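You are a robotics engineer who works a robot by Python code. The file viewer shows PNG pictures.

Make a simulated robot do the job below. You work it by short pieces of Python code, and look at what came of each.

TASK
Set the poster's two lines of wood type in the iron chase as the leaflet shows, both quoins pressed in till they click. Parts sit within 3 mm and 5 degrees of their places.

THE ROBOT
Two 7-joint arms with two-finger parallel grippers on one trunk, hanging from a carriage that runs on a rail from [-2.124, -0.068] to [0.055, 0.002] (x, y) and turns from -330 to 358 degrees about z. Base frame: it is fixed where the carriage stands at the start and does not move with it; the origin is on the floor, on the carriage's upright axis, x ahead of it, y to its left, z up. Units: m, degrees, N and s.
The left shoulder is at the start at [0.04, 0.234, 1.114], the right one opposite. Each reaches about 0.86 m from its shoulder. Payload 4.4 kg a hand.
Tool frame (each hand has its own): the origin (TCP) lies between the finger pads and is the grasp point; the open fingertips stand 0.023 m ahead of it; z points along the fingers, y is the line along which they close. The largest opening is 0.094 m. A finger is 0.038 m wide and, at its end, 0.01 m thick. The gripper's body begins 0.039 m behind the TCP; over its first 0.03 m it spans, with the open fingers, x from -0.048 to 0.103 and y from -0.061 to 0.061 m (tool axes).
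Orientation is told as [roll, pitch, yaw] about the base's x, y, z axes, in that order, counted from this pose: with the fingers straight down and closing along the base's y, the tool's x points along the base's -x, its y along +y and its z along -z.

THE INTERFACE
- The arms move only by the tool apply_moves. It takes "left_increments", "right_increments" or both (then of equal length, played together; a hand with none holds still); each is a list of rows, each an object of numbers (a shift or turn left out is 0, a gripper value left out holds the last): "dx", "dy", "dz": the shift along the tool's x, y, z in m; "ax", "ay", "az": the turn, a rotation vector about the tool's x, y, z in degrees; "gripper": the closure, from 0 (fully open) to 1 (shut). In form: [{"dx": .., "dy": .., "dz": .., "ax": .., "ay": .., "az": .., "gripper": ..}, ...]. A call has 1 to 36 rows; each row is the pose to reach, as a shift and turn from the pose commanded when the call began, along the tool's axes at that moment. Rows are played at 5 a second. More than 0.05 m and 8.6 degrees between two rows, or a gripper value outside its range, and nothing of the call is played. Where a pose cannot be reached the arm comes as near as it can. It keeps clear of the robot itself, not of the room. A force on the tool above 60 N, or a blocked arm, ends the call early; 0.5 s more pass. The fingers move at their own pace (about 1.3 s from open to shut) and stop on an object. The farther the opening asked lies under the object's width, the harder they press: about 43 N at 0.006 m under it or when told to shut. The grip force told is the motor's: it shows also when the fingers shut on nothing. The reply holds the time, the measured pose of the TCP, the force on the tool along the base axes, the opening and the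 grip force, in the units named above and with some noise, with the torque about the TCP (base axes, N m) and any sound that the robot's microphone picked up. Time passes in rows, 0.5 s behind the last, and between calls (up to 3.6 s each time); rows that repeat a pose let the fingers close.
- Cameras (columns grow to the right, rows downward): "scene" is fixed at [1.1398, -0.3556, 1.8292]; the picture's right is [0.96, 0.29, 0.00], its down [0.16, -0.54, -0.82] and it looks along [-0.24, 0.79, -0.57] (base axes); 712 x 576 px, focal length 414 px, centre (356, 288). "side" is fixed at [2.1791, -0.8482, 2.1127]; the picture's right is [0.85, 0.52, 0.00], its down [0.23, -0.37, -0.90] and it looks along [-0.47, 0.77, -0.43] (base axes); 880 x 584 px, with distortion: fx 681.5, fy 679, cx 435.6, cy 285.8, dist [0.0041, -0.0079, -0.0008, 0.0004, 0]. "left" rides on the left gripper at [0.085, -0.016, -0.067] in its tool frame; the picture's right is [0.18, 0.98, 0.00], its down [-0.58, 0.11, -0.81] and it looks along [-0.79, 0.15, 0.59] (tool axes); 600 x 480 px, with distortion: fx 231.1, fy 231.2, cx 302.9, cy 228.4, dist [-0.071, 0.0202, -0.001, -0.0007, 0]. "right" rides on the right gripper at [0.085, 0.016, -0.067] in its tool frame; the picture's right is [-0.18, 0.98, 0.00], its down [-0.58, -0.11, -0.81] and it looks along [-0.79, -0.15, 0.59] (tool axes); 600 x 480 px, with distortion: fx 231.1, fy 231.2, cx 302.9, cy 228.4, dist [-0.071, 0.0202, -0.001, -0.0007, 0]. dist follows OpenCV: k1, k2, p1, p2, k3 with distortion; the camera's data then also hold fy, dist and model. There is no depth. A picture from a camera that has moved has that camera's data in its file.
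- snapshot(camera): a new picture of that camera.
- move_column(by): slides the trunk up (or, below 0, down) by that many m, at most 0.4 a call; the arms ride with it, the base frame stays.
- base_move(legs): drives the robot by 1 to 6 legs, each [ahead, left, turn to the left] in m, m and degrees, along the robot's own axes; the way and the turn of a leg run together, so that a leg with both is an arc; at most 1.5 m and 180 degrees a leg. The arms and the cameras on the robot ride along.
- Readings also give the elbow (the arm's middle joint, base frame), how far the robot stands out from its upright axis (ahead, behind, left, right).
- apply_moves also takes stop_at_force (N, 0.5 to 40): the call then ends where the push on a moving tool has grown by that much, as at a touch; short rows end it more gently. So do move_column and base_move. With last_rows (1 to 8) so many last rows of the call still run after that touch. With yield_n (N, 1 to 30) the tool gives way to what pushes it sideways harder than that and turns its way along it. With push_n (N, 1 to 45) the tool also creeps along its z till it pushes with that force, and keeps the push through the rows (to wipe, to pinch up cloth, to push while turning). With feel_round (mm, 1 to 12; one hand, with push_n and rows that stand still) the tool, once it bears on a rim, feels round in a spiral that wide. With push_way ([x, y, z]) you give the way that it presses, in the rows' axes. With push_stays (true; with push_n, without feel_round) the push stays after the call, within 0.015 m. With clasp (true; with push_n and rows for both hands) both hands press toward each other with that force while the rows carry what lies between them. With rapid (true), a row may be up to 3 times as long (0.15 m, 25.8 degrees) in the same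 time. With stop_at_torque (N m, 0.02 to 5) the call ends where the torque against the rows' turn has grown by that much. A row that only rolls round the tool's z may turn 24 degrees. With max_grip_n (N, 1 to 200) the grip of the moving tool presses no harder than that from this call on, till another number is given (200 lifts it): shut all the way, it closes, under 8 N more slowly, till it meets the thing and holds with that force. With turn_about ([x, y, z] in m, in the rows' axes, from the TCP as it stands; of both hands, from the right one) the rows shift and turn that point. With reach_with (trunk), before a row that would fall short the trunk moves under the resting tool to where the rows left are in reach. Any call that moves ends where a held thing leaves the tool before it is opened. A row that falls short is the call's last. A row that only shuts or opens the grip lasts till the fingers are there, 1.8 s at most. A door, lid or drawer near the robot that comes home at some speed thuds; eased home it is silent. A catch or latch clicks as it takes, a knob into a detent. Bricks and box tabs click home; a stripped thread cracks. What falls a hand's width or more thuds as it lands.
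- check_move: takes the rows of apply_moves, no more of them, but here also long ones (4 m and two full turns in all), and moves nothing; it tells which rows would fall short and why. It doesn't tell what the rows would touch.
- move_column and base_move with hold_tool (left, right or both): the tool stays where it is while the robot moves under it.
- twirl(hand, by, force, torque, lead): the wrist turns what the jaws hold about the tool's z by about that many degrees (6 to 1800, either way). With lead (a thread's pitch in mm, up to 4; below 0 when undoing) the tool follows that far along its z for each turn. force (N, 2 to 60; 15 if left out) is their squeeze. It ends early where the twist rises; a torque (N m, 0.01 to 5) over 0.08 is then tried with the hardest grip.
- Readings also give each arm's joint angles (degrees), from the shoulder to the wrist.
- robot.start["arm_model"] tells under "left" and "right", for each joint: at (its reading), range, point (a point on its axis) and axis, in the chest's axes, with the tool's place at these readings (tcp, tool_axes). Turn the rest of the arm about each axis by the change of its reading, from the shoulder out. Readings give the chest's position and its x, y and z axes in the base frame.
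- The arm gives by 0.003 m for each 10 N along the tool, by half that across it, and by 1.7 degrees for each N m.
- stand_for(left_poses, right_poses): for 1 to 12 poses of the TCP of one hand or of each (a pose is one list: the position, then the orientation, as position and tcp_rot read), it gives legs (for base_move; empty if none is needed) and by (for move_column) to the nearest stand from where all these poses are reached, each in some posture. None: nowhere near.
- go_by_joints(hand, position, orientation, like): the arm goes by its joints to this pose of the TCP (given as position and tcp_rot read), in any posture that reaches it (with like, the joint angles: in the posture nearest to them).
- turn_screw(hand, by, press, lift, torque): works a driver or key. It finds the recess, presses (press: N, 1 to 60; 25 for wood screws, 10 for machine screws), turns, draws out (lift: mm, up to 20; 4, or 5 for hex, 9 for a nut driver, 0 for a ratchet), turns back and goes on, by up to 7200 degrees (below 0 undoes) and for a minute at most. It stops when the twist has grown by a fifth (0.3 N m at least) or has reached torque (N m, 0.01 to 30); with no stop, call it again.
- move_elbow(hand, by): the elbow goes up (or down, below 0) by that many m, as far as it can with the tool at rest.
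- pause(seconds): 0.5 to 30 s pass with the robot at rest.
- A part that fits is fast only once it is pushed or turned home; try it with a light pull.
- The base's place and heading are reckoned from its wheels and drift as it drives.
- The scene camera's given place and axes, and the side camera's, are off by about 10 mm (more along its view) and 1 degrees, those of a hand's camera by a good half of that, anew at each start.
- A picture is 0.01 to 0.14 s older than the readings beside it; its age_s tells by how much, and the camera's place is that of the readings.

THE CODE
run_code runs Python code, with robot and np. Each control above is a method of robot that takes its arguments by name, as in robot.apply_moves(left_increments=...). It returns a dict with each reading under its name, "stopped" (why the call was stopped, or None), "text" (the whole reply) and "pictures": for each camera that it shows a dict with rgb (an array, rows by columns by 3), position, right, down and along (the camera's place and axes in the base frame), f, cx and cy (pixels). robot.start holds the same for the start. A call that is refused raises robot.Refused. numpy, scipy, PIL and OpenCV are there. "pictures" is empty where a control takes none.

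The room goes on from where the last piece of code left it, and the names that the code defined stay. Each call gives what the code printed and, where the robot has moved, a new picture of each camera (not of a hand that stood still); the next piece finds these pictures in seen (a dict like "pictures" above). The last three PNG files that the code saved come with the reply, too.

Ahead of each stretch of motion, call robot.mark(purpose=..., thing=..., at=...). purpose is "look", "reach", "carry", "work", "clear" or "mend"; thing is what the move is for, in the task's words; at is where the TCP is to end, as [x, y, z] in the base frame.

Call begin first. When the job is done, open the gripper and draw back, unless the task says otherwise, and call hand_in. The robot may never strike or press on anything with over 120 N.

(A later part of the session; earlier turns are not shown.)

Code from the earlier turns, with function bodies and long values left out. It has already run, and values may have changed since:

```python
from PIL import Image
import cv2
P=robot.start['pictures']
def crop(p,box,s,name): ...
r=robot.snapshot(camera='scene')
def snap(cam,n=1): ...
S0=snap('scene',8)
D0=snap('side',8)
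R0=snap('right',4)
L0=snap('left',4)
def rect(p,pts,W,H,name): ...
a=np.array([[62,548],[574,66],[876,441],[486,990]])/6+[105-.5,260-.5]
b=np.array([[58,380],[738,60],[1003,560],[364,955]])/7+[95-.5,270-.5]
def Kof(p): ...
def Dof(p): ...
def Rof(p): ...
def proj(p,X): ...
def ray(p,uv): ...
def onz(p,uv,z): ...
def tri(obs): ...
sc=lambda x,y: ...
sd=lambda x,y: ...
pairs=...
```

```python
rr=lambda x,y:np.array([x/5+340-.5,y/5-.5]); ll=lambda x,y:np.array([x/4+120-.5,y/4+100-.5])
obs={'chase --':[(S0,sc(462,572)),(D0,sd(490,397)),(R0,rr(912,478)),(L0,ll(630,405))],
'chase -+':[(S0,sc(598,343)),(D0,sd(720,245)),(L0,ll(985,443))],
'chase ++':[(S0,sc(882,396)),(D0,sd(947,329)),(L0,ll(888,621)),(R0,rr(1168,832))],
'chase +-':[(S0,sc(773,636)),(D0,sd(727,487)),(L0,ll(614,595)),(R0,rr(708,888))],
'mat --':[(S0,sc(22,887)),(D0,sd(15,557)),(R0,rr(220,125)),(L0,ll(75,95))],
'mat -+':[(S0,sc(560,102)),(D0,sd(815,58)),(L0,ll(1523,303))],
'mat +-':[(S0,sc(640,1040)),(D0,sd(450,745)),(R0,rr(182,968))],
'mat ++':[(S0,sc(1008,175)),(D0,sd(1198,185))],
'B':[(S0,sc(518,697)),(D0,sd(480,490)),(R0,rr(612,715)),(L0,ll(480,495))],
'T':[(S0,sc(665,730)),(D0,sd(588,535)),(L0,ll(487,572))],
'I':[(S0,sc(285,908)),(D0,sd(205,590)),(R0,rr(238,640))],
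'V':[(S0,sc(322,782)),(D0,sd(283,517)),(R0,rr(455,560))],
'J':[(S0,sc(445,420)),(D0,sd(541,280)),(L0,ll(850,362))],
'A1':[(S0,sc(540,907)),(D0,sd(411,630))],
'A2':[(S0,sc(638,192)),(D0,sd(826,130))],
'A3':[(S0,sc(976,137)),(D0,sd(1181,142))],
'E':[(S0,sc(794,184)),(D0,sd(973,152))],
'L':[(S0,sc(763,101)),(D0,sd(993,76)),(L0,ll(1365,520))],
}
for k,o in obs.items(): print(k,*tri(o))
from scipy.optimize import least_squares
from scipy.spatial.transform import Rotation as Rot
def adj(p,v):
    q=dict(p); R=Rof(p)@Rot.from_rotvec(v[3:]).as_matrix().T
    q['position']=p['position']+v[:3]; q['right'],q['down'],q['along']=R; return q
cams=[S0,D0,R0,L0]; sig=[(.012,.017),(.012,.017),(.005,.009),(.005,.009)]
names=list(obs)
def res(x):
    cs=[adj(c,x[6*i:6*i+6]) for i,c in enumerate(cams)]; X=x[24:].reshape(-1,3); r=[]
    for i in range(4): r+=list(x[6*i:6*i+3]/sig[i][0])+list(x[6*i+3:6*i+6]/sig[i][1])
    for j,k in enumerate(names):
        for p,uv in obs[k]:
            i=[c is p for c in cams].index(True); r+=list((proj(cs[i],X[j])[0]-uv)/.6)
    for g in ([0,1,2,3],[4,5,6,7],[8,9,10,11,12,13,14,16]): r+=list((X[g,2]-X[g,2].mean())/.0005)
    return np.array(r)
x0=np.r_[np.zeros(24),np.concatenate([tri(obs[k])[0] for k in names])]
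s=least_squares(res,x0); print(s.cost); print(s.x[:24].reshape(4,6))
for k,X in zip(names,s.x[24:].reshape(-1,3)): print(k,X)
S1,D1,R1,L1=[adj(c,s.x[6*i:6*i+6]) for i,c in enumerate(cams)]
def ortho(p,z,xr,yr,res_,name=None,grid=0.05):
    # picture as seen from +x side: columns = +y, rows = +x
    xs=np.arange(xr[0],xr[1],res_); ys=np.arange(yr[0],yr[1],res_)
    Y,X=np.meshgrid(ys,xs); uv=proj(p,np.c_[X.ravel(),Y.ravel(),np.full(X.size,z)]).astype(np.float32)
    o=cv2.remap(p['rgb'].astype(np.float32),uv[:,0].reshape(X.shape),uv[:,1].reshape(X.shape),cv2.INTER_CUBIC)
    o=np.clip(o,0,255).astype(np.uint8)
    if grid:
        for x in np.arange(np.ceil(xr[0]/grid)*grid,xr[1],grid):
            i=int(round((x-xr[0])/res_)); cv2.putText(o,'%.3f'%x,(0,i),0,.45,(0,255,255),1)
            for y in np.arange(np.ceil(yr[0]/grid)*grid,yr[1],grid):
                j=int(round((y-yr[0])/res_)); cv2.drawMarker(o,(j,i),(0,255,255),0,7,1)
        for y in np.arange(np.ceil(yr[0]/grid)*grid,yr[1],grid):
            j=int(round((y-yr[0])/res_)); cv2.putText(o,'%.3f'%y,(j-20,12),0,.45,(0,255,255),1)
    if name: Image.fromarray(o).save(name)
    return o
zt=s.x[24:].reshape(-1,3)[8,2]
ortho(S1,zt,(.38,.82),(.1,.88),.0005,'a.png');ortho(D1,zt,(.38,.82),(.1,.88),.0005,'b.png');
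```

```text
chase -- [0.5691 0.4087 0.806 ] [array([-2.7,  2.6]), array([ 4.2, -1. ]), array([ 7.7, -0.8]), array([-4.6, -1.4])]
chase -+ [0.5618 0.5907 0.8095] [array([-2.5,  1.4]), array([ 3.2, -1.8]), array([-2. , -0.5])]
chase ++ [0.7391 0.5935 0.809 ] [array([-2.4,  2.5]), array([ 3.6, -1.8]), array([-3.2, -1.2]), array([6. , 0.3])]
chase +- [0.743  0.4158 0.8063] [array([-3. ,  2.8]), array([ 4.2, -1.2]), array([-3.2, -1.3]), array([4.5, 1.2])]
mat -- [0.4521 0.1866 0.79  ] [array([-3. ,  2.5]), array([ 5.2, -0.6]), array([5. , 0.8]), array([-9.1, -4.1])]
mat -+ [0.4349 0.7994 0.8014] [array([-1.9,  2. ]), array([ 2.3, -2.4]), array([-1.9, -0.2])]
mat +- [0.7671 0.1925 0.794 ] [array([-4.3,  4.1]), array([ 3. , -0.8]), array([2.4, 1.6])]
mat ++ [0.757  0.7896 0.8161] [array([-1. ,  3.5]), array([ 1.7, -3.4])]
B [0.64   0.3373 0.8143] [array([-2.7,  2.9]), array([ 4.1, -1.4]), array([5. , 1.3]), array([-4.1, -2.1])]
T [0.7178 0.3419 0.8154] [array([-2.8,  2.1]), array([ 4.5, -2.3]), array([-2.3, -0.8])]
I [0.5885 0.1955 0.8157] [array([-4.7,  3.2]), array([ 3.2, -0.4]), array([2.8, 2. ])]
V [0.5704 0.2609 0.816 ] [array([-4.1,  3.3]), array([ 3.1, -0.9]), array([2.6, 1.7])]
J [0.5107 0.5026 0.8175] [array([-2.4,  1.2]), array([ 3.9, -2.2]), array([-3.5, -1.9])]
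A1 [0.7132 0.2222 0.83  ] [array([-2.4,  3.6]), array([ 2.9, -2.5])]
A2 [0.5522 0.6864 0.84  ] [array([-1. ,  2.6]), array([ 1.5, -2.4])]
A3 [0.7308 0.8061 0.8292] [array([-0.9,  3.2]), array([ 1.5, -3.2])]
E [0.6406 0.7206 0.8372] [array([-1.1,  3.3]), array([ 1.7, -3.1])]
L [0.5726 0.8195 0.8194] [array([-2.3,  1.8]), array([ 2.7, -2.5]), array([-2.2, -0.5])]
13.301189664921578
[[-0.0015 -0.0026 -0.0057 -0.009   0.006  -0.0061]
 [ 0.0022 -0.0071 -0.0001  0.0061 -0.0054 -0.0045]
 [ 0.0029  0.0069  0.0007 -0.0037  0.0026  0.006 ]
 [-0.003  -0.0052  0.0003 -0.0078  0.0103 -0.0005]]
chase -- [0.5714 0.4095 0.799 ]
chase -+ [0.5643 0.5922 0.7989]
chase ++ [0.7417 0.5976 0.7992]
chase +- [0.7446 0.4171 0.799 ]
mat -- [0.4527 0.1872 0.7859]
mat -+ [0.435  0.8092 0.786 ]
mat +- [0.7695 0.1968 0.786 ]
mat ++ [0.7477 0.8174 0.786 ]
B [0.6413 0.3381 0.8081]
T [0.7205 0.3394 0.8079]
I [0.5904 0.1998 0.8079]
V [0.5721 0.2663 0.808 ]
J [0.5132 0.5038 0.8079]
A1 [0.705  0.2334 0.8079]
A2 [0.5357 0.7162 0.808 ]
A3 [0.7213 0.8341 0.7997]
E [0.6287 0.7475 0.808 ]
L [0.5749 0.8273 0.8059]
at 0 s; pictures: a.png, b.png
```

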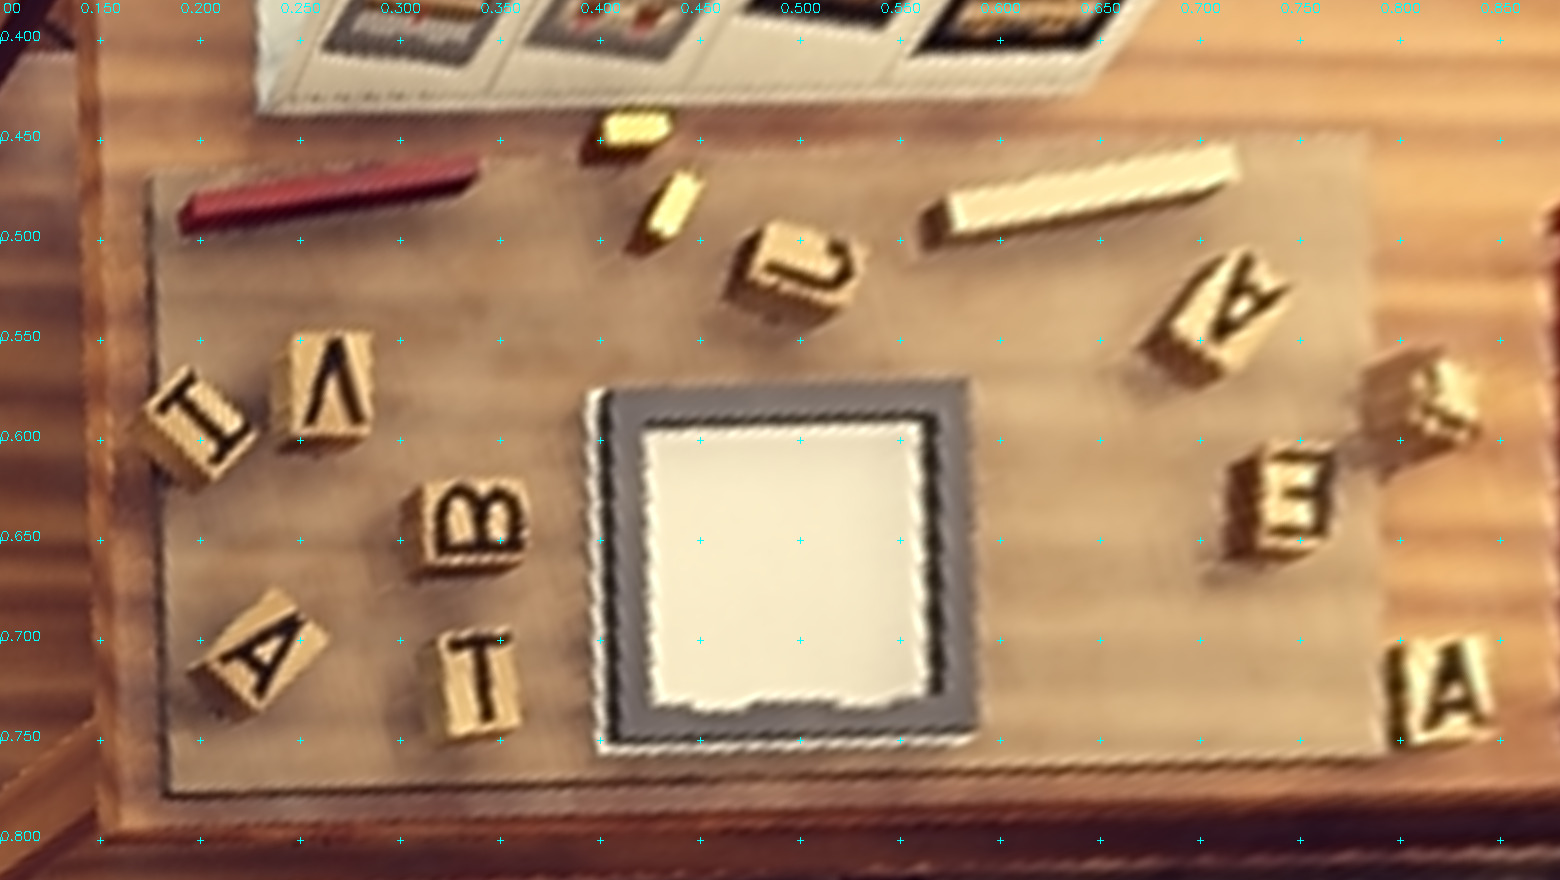

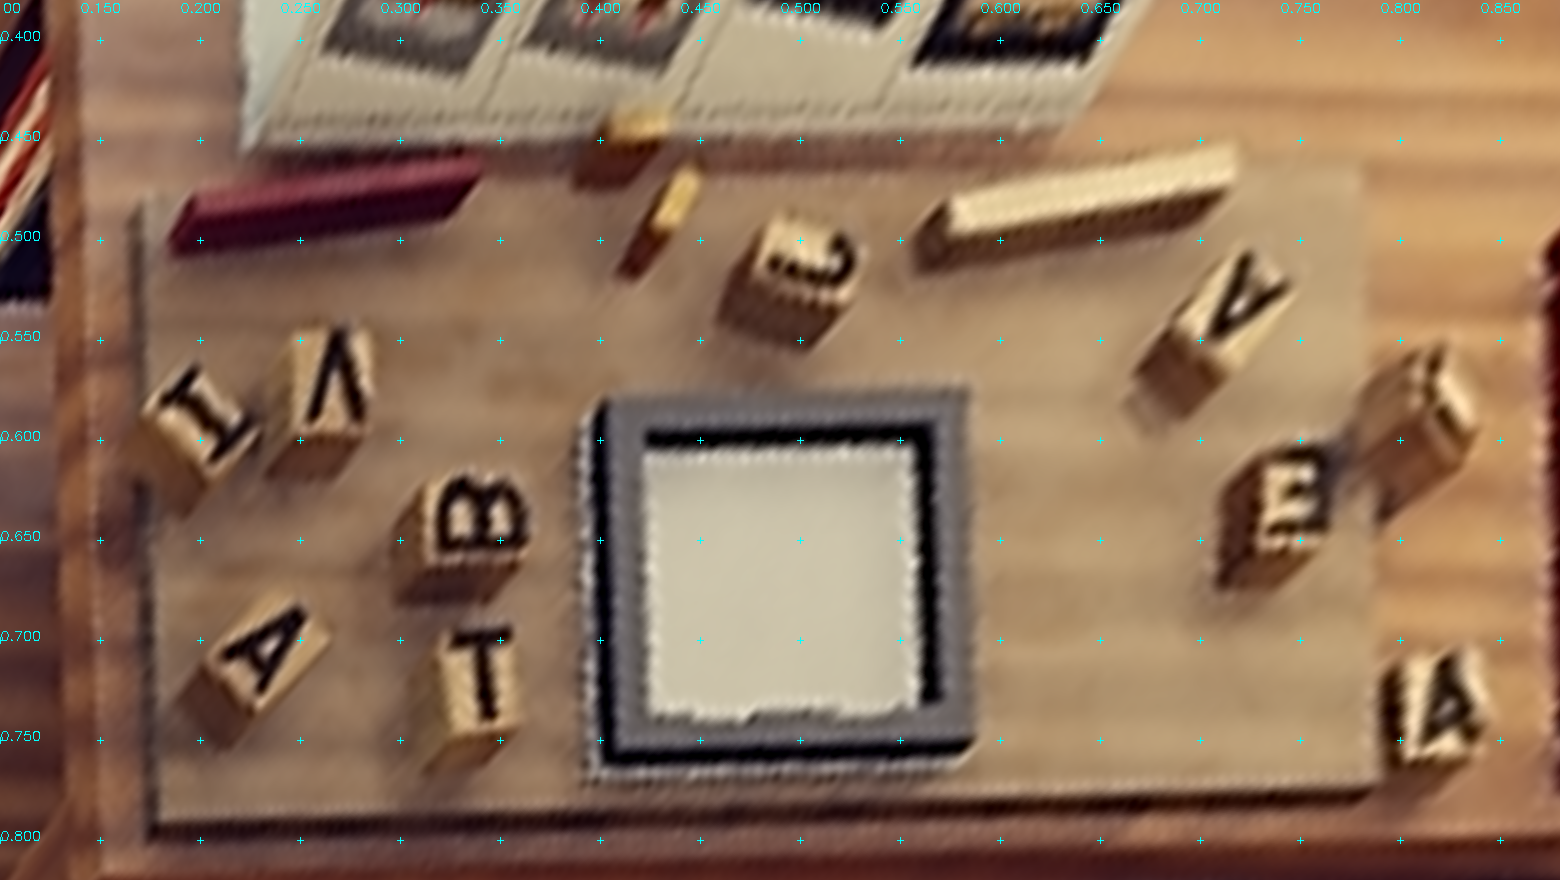

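```python
for k,X in zip(names,s.x[24:].reshape(-1,3)):
    if k.startswith('mat'): continue
    for h in ('left','right'):
        try:
            r=robot.stand_for(**{h+'_poses':[[float(X[0]),float(X[1]),float(X[2])+.01,0,0,0]]}); print(k,h,r['text'].replace('\n',' | '))
        except robot.Refused as e: print(k,h,'REF',e)
for i in range(4): print('leaf',*tri([(S1,a[i]),(D1,b[i])]))
crop(S0,(0,200,300,576),3.5,'a.png'); crop(D0,(0,190,320,584),3.5,'b.png'); crop(L0,(0,0,600,300),2.5,'c.png')
```

```text
chase -- left legs: [[0.0358, 0.0011, 0.0]] | by: 0.0
chase -- right legs: [[0.0518, 0.0017, 0.0], [0.0, 0.0, 60.0]] | by: -0.1
chase -+ left legs: [[0.0518, 0.0017, 0.0], [0.0, 0.0, -15.0]] | by: -0.1
chase -+ right legs: [[0.0518, 0.0017, 0.0], [0.0, 0.0, 90.0]] | by: -0.1
chase ++ left legs: None | by: None
chase ++ right legs: None | by: None
chase +- left legs: [[0.0518, 0.0017, 0.0], [0.0, 0.0, -30.0]] | by: -0.1
chase +- right legs: [[0.0518, 0.0017, 0.0], [0.0, 0.0, 90.0]] | by: -0.1
B left legs: [[0.0518, 0.0017, 0.0]] | by: -0.1
B right legs: [[0.0518, 0.0017, 0.0], [0.0, 0.0, 60.0]] | by: -0.1
T left legs: [[0.0518, 0.0017, 0.0], [0.0, 0.0, -30.0]] | by: 0.0
T right legs: [[0.0358, 0.0011, 0.0], [0.0, 0.0, 90.0]] | by: 0.0
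I left legs: [[0.0358, 0.0011, 0.0]] | by: 0.0
I right legs: [[0.0518, 0.0017, 0.0], [0.0, 0.0, 30.0]] | by: 0.0
V left legs: [] | by: 0.0
V right legs: [[0.0, 0.0, 60.0]] | by: 0.0
J left legs: [] | by: 0.0
J right legs: [[0.0, 0.0, 90.0]] | by: 0.0
A1 left legs: [[0.0518, 0.0017, 0.0], [0.0, 0.0, -15.0]] | by: -0.1
A1 right legs: [[0.0358, 0.0011, 0.0], [0.0, 0.0, 60.0]] | by: 0.0
A2 left legs: [[0.0518, 0.0017, 0.0], [0.0, 0.0, -15.0]] | by: -0.1
A2 right legs: None | by: None
A3 left legs: None | by: None
A3 right legs: None | by: None
E left legs: None | by: None
E right legs: None | by: None
L left legs: None | by: None
L right legs: None | by: None
leaf [0.2694 0.2482 1.0433] [array([ 0.9, -0.8]), array([-0.9,  0.5])]
leaf [0.2594 0.6615 1.044 ] [array([-0. ,  0.1]), array([ 0.1, -0.1])]
leaf [0.4073 0.6668 0.7818] [array([-0.3,  0.6]), array([ 0.4, -0.6])]
leaf [0.4169 0.2469 0.7784] [array([ 0.3, -0.3]), array([-0.3,  0.2])]
at 0 s; pictures: scene, side, a.png, b.png, c.png
```

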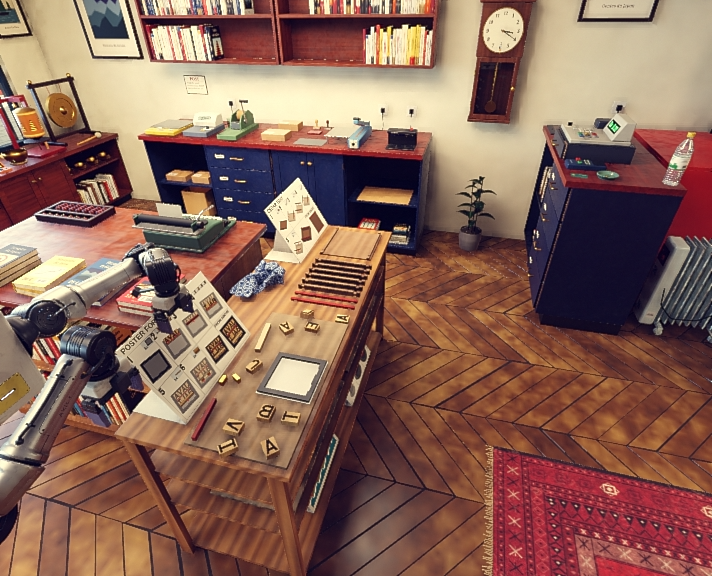

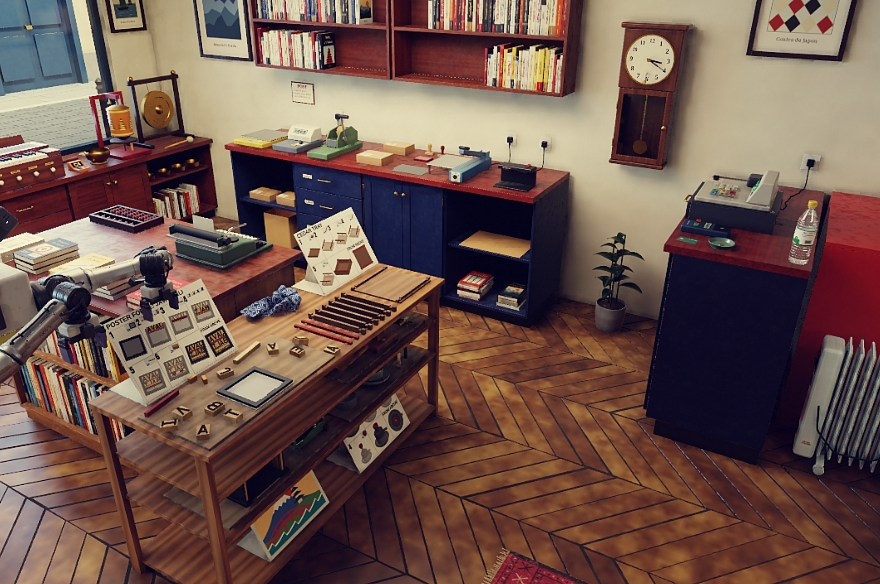

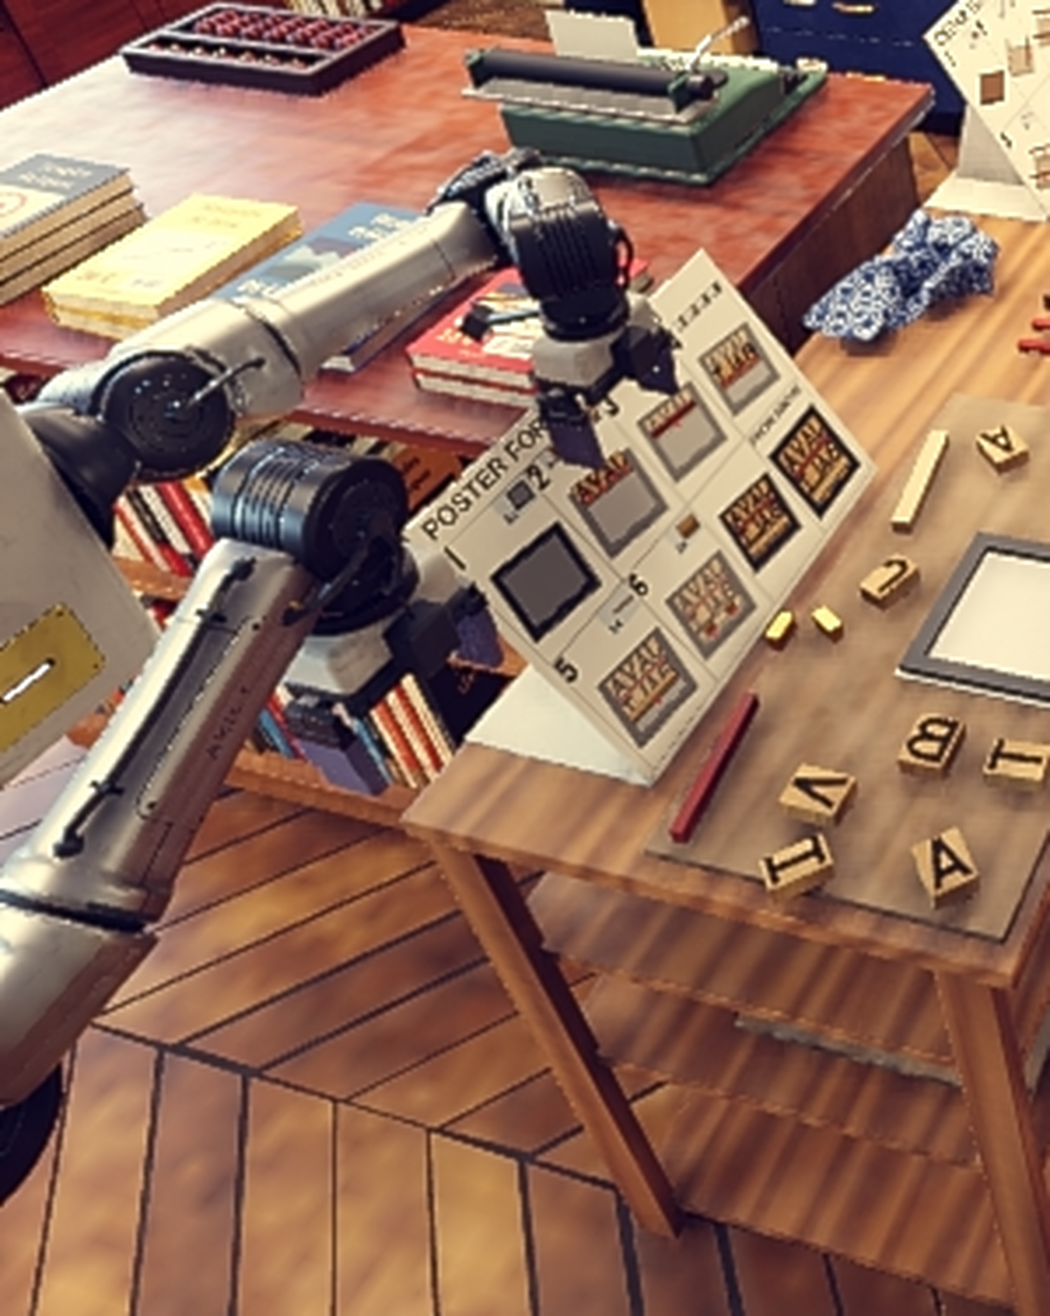

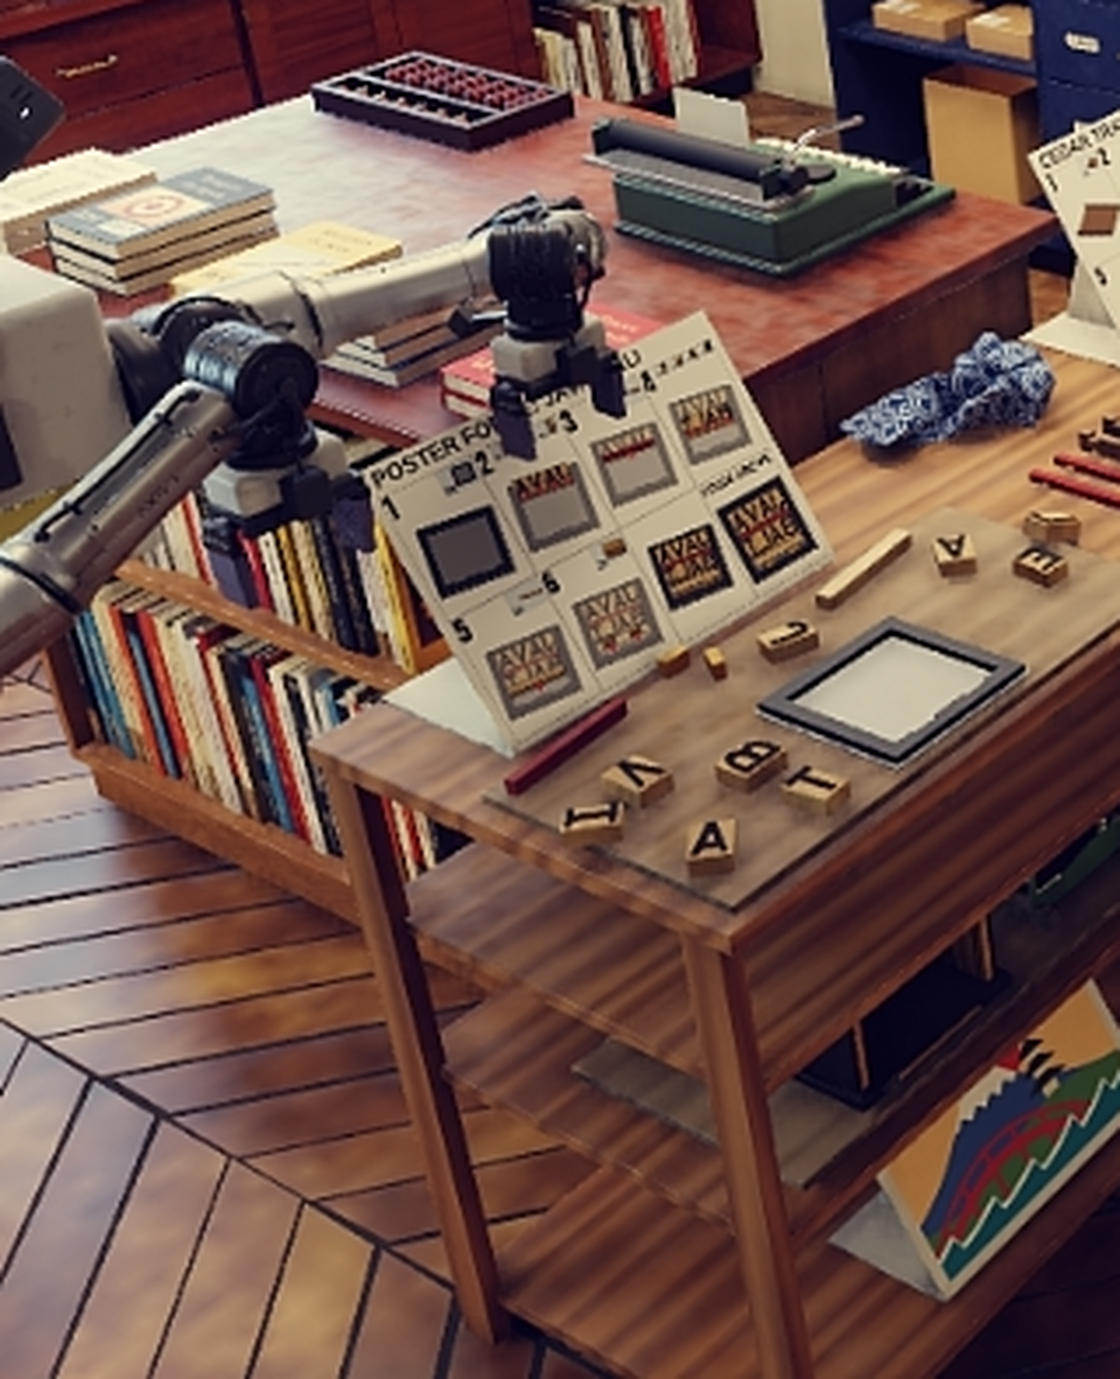

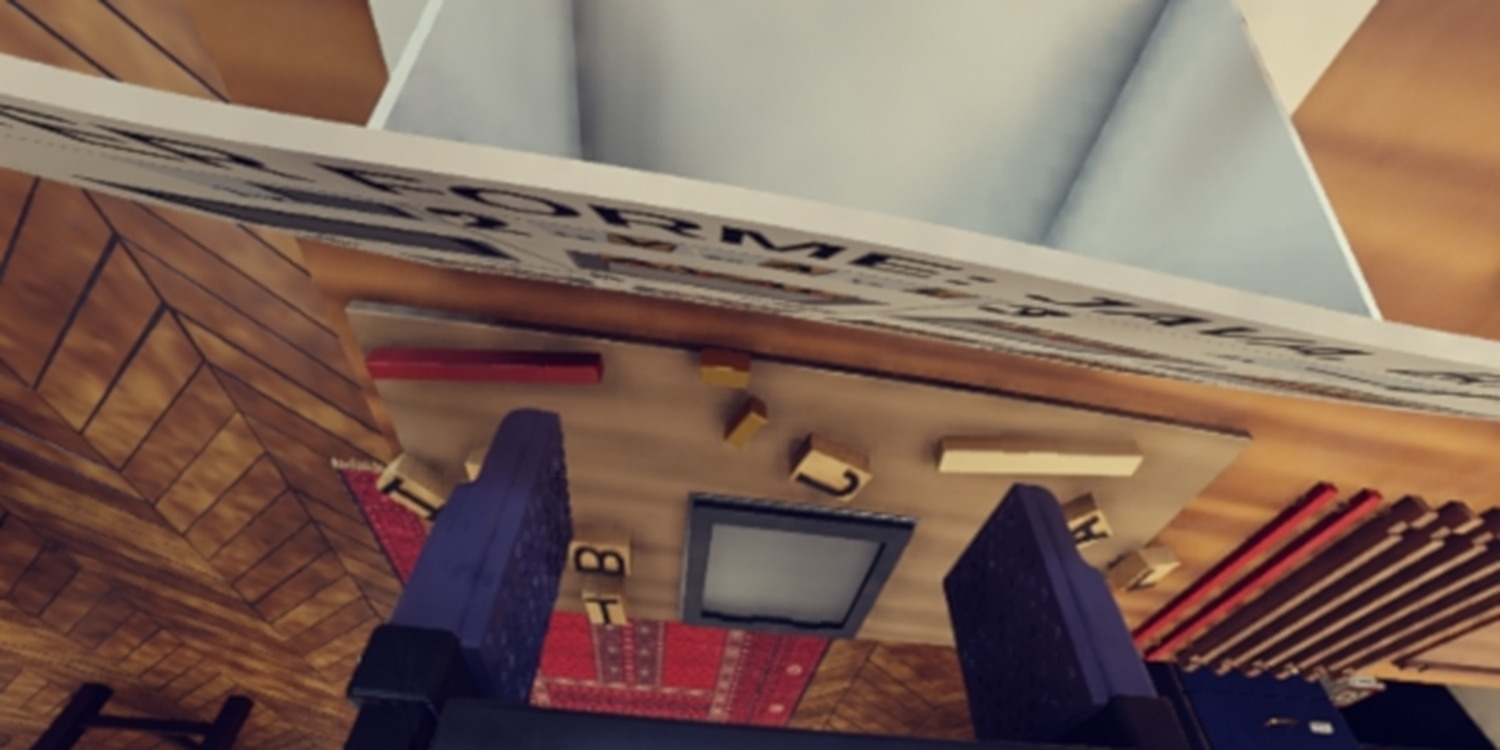

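```python
AM=robot.start['arm_model']
def fk(h,q):
    m=AM[h]; R=np.eye(3); t=np.zeros(3); pts=[]; axs=[]
    for i in range(7):
        p=np.array(m['point'][i]); ax=np.array(m['axis'][i]); ax=ax/np.linalg.norm(ax)
        pts.append(R@p+t); axs.append(R@ax)
        Ri=Rot.from_rotvec(ax*np.radians(q[i]-m['at'][i])).as_matrix()
        t=R@(p-Ri@p)+t; R=R@Ri
    return np.array(pts),np.array(axs),R@np.array(m['tcp'])+t,R@np.array(m['tool_axes']).T
def Rz(d): return Rot.from_euler('z',d,degrees=True).as_matrix()
def fkw(h,q,chest,hd):
    pts,axs,p,R=fk(h,q); Z=Rz(hd); return pts@Z.T+chest,axs@Z.T,Z@p+chest,Z@R
for e in (2,5,8,10,15,20,30,40):
    pts,_,p,R=fk('right',[90,60,0,e,0,0,0]); print(e,np.linalg.norm(pts[5]-pts[1]),np.linalg.norm(p-pts[1]))
def overlay(p,box,s,name,circles=(),lines=()):
    im=Image.fromarray(np.clip(p['rgb'],0,255).astype(np.uint8)).crop(box); im=np.array(im.resize((int(im.width*s),int(im.height*s)),Image.BICUBIC))
    T=lambda X:(proj(p,X)+.5-box[:2])*s-.5
    for X,r in circles:
        u=T(X)[0]; d=(np.array(X)-p['position'])@p['along']; cv2.circle(im,(int(u[0]),int(u[1])),int(r/d*p['f']*s),(0,255,0),1); cv2.circle(im,(int(u[0]),int(u[1])),2,(0,255,0),-1)
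    for L in lines:
        L=np.array(L); X=np.concatenate([np.linspace(L[i],L[i+1],12) for i in range(len(L)-1)])
        cv2.polylines(im,[np.round(T(X)*16).astype(np.int32)],False,(0,255,0),1,cv2.LINE_AA,4)
    Image.fromarray(im).save(name)
C=[]
for h in ('left','right'):
    pts,_,p,R=fkw(h,AM[h]['at'],np.array([0,0,1.1143]),0)
    C+=[(x,.05) for x in pts]+[((pts[2]+pts[3])/2,.05),((pts[4]+pts[5])/2,.05),(p,.01)]
overlay(S1,(0,220,240,576),4,'a.png',C); overlay(D1,(0,200,200,400),6,'b.png',C)
r=robot.check_move(left_increments=[{'dz':-.05},{'dx':-.3,'dz':0.1}]); print(r)
r=robot.check_move(left_increments=[{'dz':-.05},{'dx':-.45,'dz':0.1}]); print(r)
```

```text
2 0.7009336779127547 0.8629115942392895
5 0.7020120682463677 0.8638708296638821
8 0.7026116800568801 0.8642480711132093
10 0.7027452135847362 0.8641760839871544
15 0.7021471396277321 0.8628642502181963
20 0.7002190014781449 0.8599379532027214
30 0.6923899932417811 0.8492686296310212
40 0.6793186791238023 0.8322536655915852
{'stopped': None, 'text': 'every row is in reach', 'every row is in reach': '', 'pictures': {}}
{'stopped': None, 'text': 'left hand would fall short: row 2 (row 2: the arm is stretched; short by 0.061 m and 0.0 degrees; no clear posture reaches the last pose from here; with reach_with the robot looks for a place from which the rows are in reach)', 'left hand would fall short': 'row 2 (row 2: the arm is stretched; short by 0.061 m and 0.0 degrees; no clear posture reaches the last pose from here; with reach_with the robot looks for a place from which the rows are in reach)', 'pictures': {}}
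at 0 s; pictures: scene, side, a.png, b.png
```

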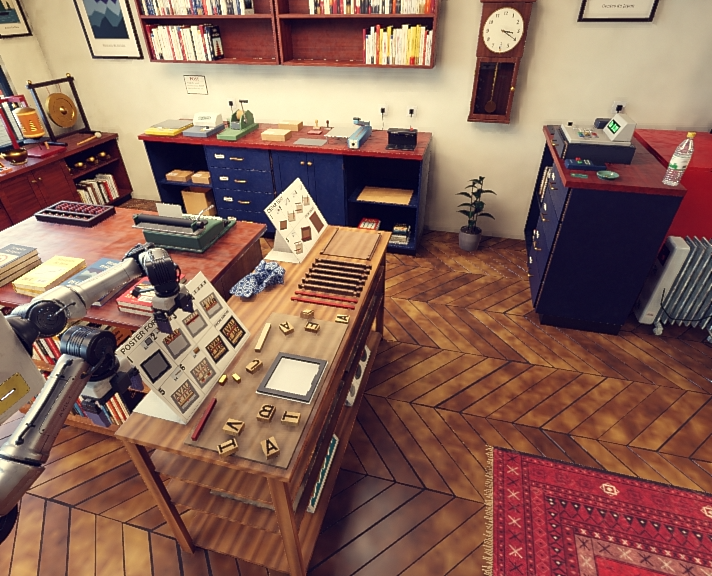

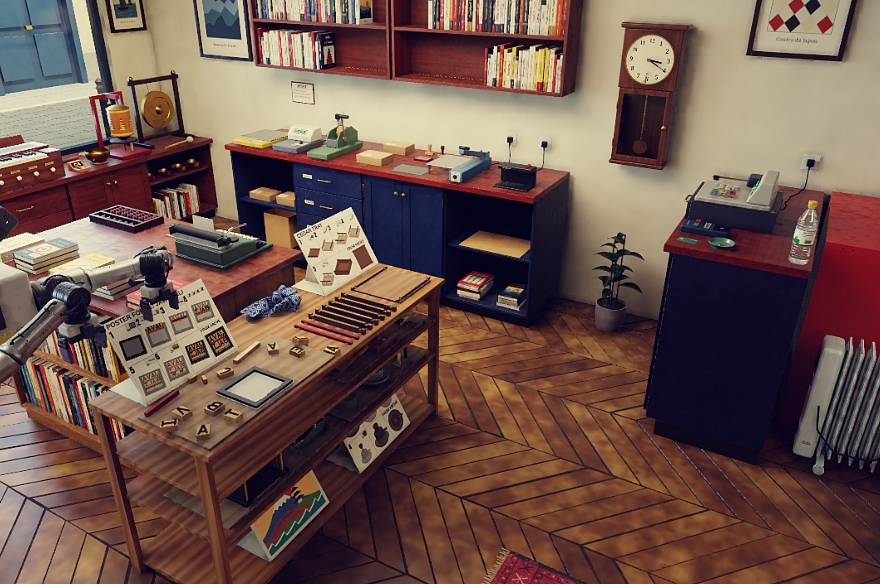

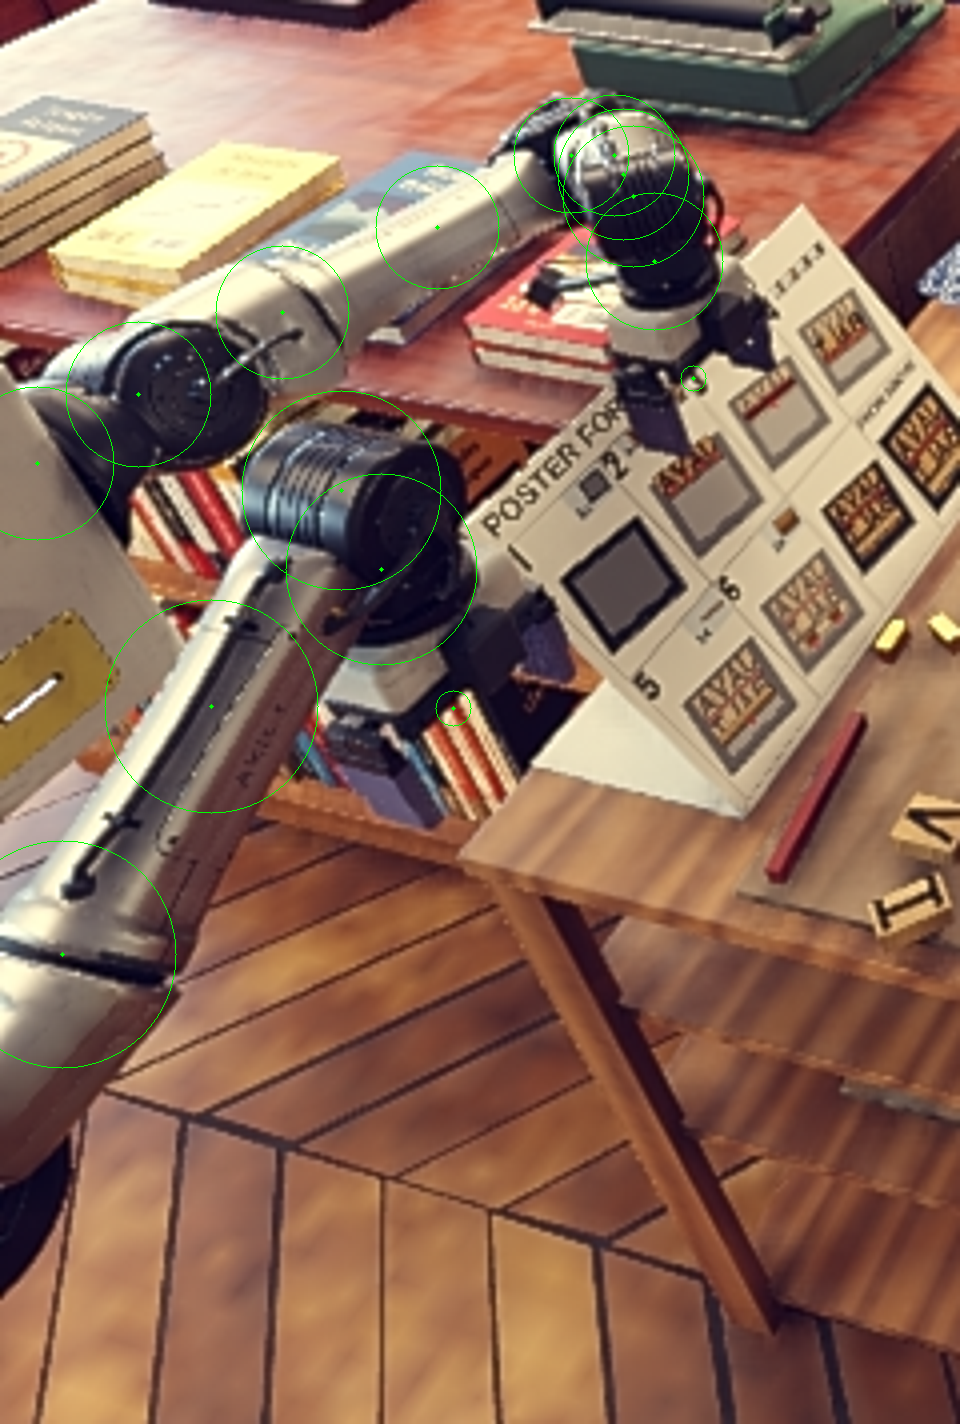

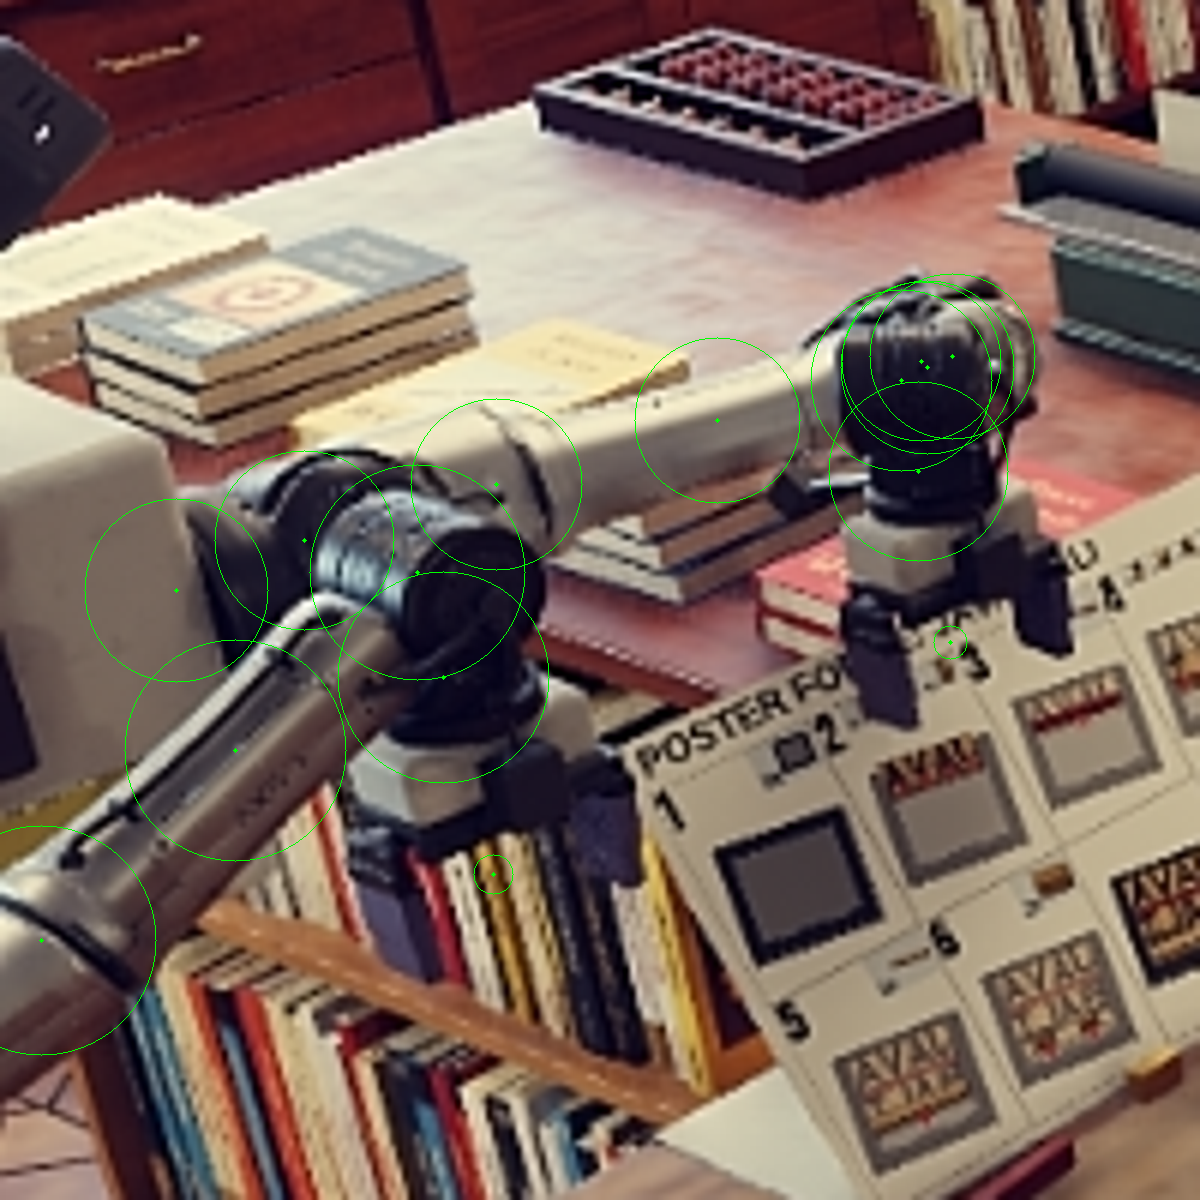

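```python
from scipy.optimize import minimize
BASE=np.array([0.053,0.002])
LO=np.array([0.2694,0.247,1.045]); LU=np.array([-0.010,0.418,0]); LV=np.array([0.1475,0.0035,-0.265])
lu=LU/np.linalg.norm(LU); lv=LV-lu*(LV@lu); lvn=np.linalg.norm(lv); lv/=lvn
def dleaf(X):
    d=X-LO; u=np.clip(d@lu,0,np.linalg.norm(LU)); v=np.clip(d@lv,0,lvn)
    return np.linalg.norm(d-u[:,None]*lu-v[:,None]*lv,axis=1)
def spheres(pts,p,R):
    X=[];r=[]
    def seg(a,b,rs):
        for t,x in zip(np.linspace(0,1,len(rs)),rs): X.append(a+(b-a)*t); r.append(x)
    seg(pts[0],pts[1],[.06]*3); seg(pts[1],pts[2],[.068,.065,.062,.06,.06]); seg(pts[2],pts[3],[.06,.055,.045,.04,.04,.04,.04,.04,.045,.05,.06,.065])
    seg(pts[3],pts[4],[.065,.06,.055,.053,.053]); seg(pts[4],pts[5],[.053,.045,.04,.037,.037,.037,.04,.045,.05]); seg(pts[5],pts[6],[.05,.047,.047])
    for x,y,z in [(-.048,.061,-.039),(-.048,-.061,-.039),(.103,.045,-.039),(.103,-.02,-.039),(.12,.045,-.08),(.12,-.02,-.08),(.019,.057,.023),(-.019,.057,.023),(.019,-.057,.023),(-.019,-.057,.023)]:
        X.append(p+R@[x,y,z]); r.append(0.002)
    return np.array(X),np.array(r)
def clear(h,q,zc,hd,base=None):
    base=BASE if base is None else base
    pts,_,p,R=fkw(h,q,np.r_[base,zc],hd); X,r=spheres(pts,p,R); return dleaf(X)-r
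def bestreach(h,target,yaxis,margin,tol=0):
    # minimise the miss of the TCP with the closing axis near yaxis
    best=None; rng=np.random.default_rng(0)
    for it in range(5):
        x0=np.r_[rng.uniform(0,90),70,rng.uniform(-90,60),25,rng.uniform(-90,90),-20,rng.uniform(-90,90),(-32 if h=='left' else 125),115]
        def st(x): return fkw(h,x[:7],np.r_[BASE,x[8]/100],x[7])
        f=lambda x:np.linalg.norm((st(x)[2]-target)[:2])*1000
        cons=[{'type':'ineq','fun':lambda x:(clear(h,x[:7],x[8]/100,x[7])-margin)*1000},
              {'type':'eq','fun':lambda x:[(st(x)[2][2]-target[2])*1000,st(x)[3][2,1]*100]},
              {'type':'ineq','fun':lambda x:[(abs(st(x)[3][:,1]@yaxis)-np.cos(np.radians(tol)))*1000,(-st(x)[3][2,2]-np.sin(np.radians(25)))*100]}]
        bd=[(lo+3,hi-3) for lo,hi in AM[h]['range']]+[(-330,358),(90,160)]; bd[3]=(23,140)
        o=minimize(f,x0,method='SLSQP',bounds=bd,constraints=cons,options={'maxiter':150,'ftol':1e-3})
        if o.success and (best is None or o.fun<best.fun): best=o
    return best
import time
for h in ('left','right'):
    t0=time.time(); o=bestreach(h,np.array([.7213,.834,.812]),np.array([1,0,0.]),.012,10)
    if o is not None:
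        pts,_,p,R=fkw(h,o.x[:7],np.r_[BASE,o.x[8]/100],o.x[7]); print(h,o.fun,o.x,p,R[:,2],time.time()-t0)
```

```text
left 35.23251426152346 [108.1756  99.1142 117.6945  23.     161.     -17.5095  73.2757 -53.1995 100.6958] [0.7031 0.8038 0.812 ] [ 0.1574  0.8925 -0.4226] 2.6559770107269287
right 33.65707041177092 [ 75.283   64.5327 -99.2469  23.     160.0399 -17.8333 123.3365 108.0767 100.5002] [0.704  0.8051 0.812 ] [ 0.1574  0.8925 -0.4226] 2.1397762298583984
at 0 s; pictures: none, as the robot has not moved
```

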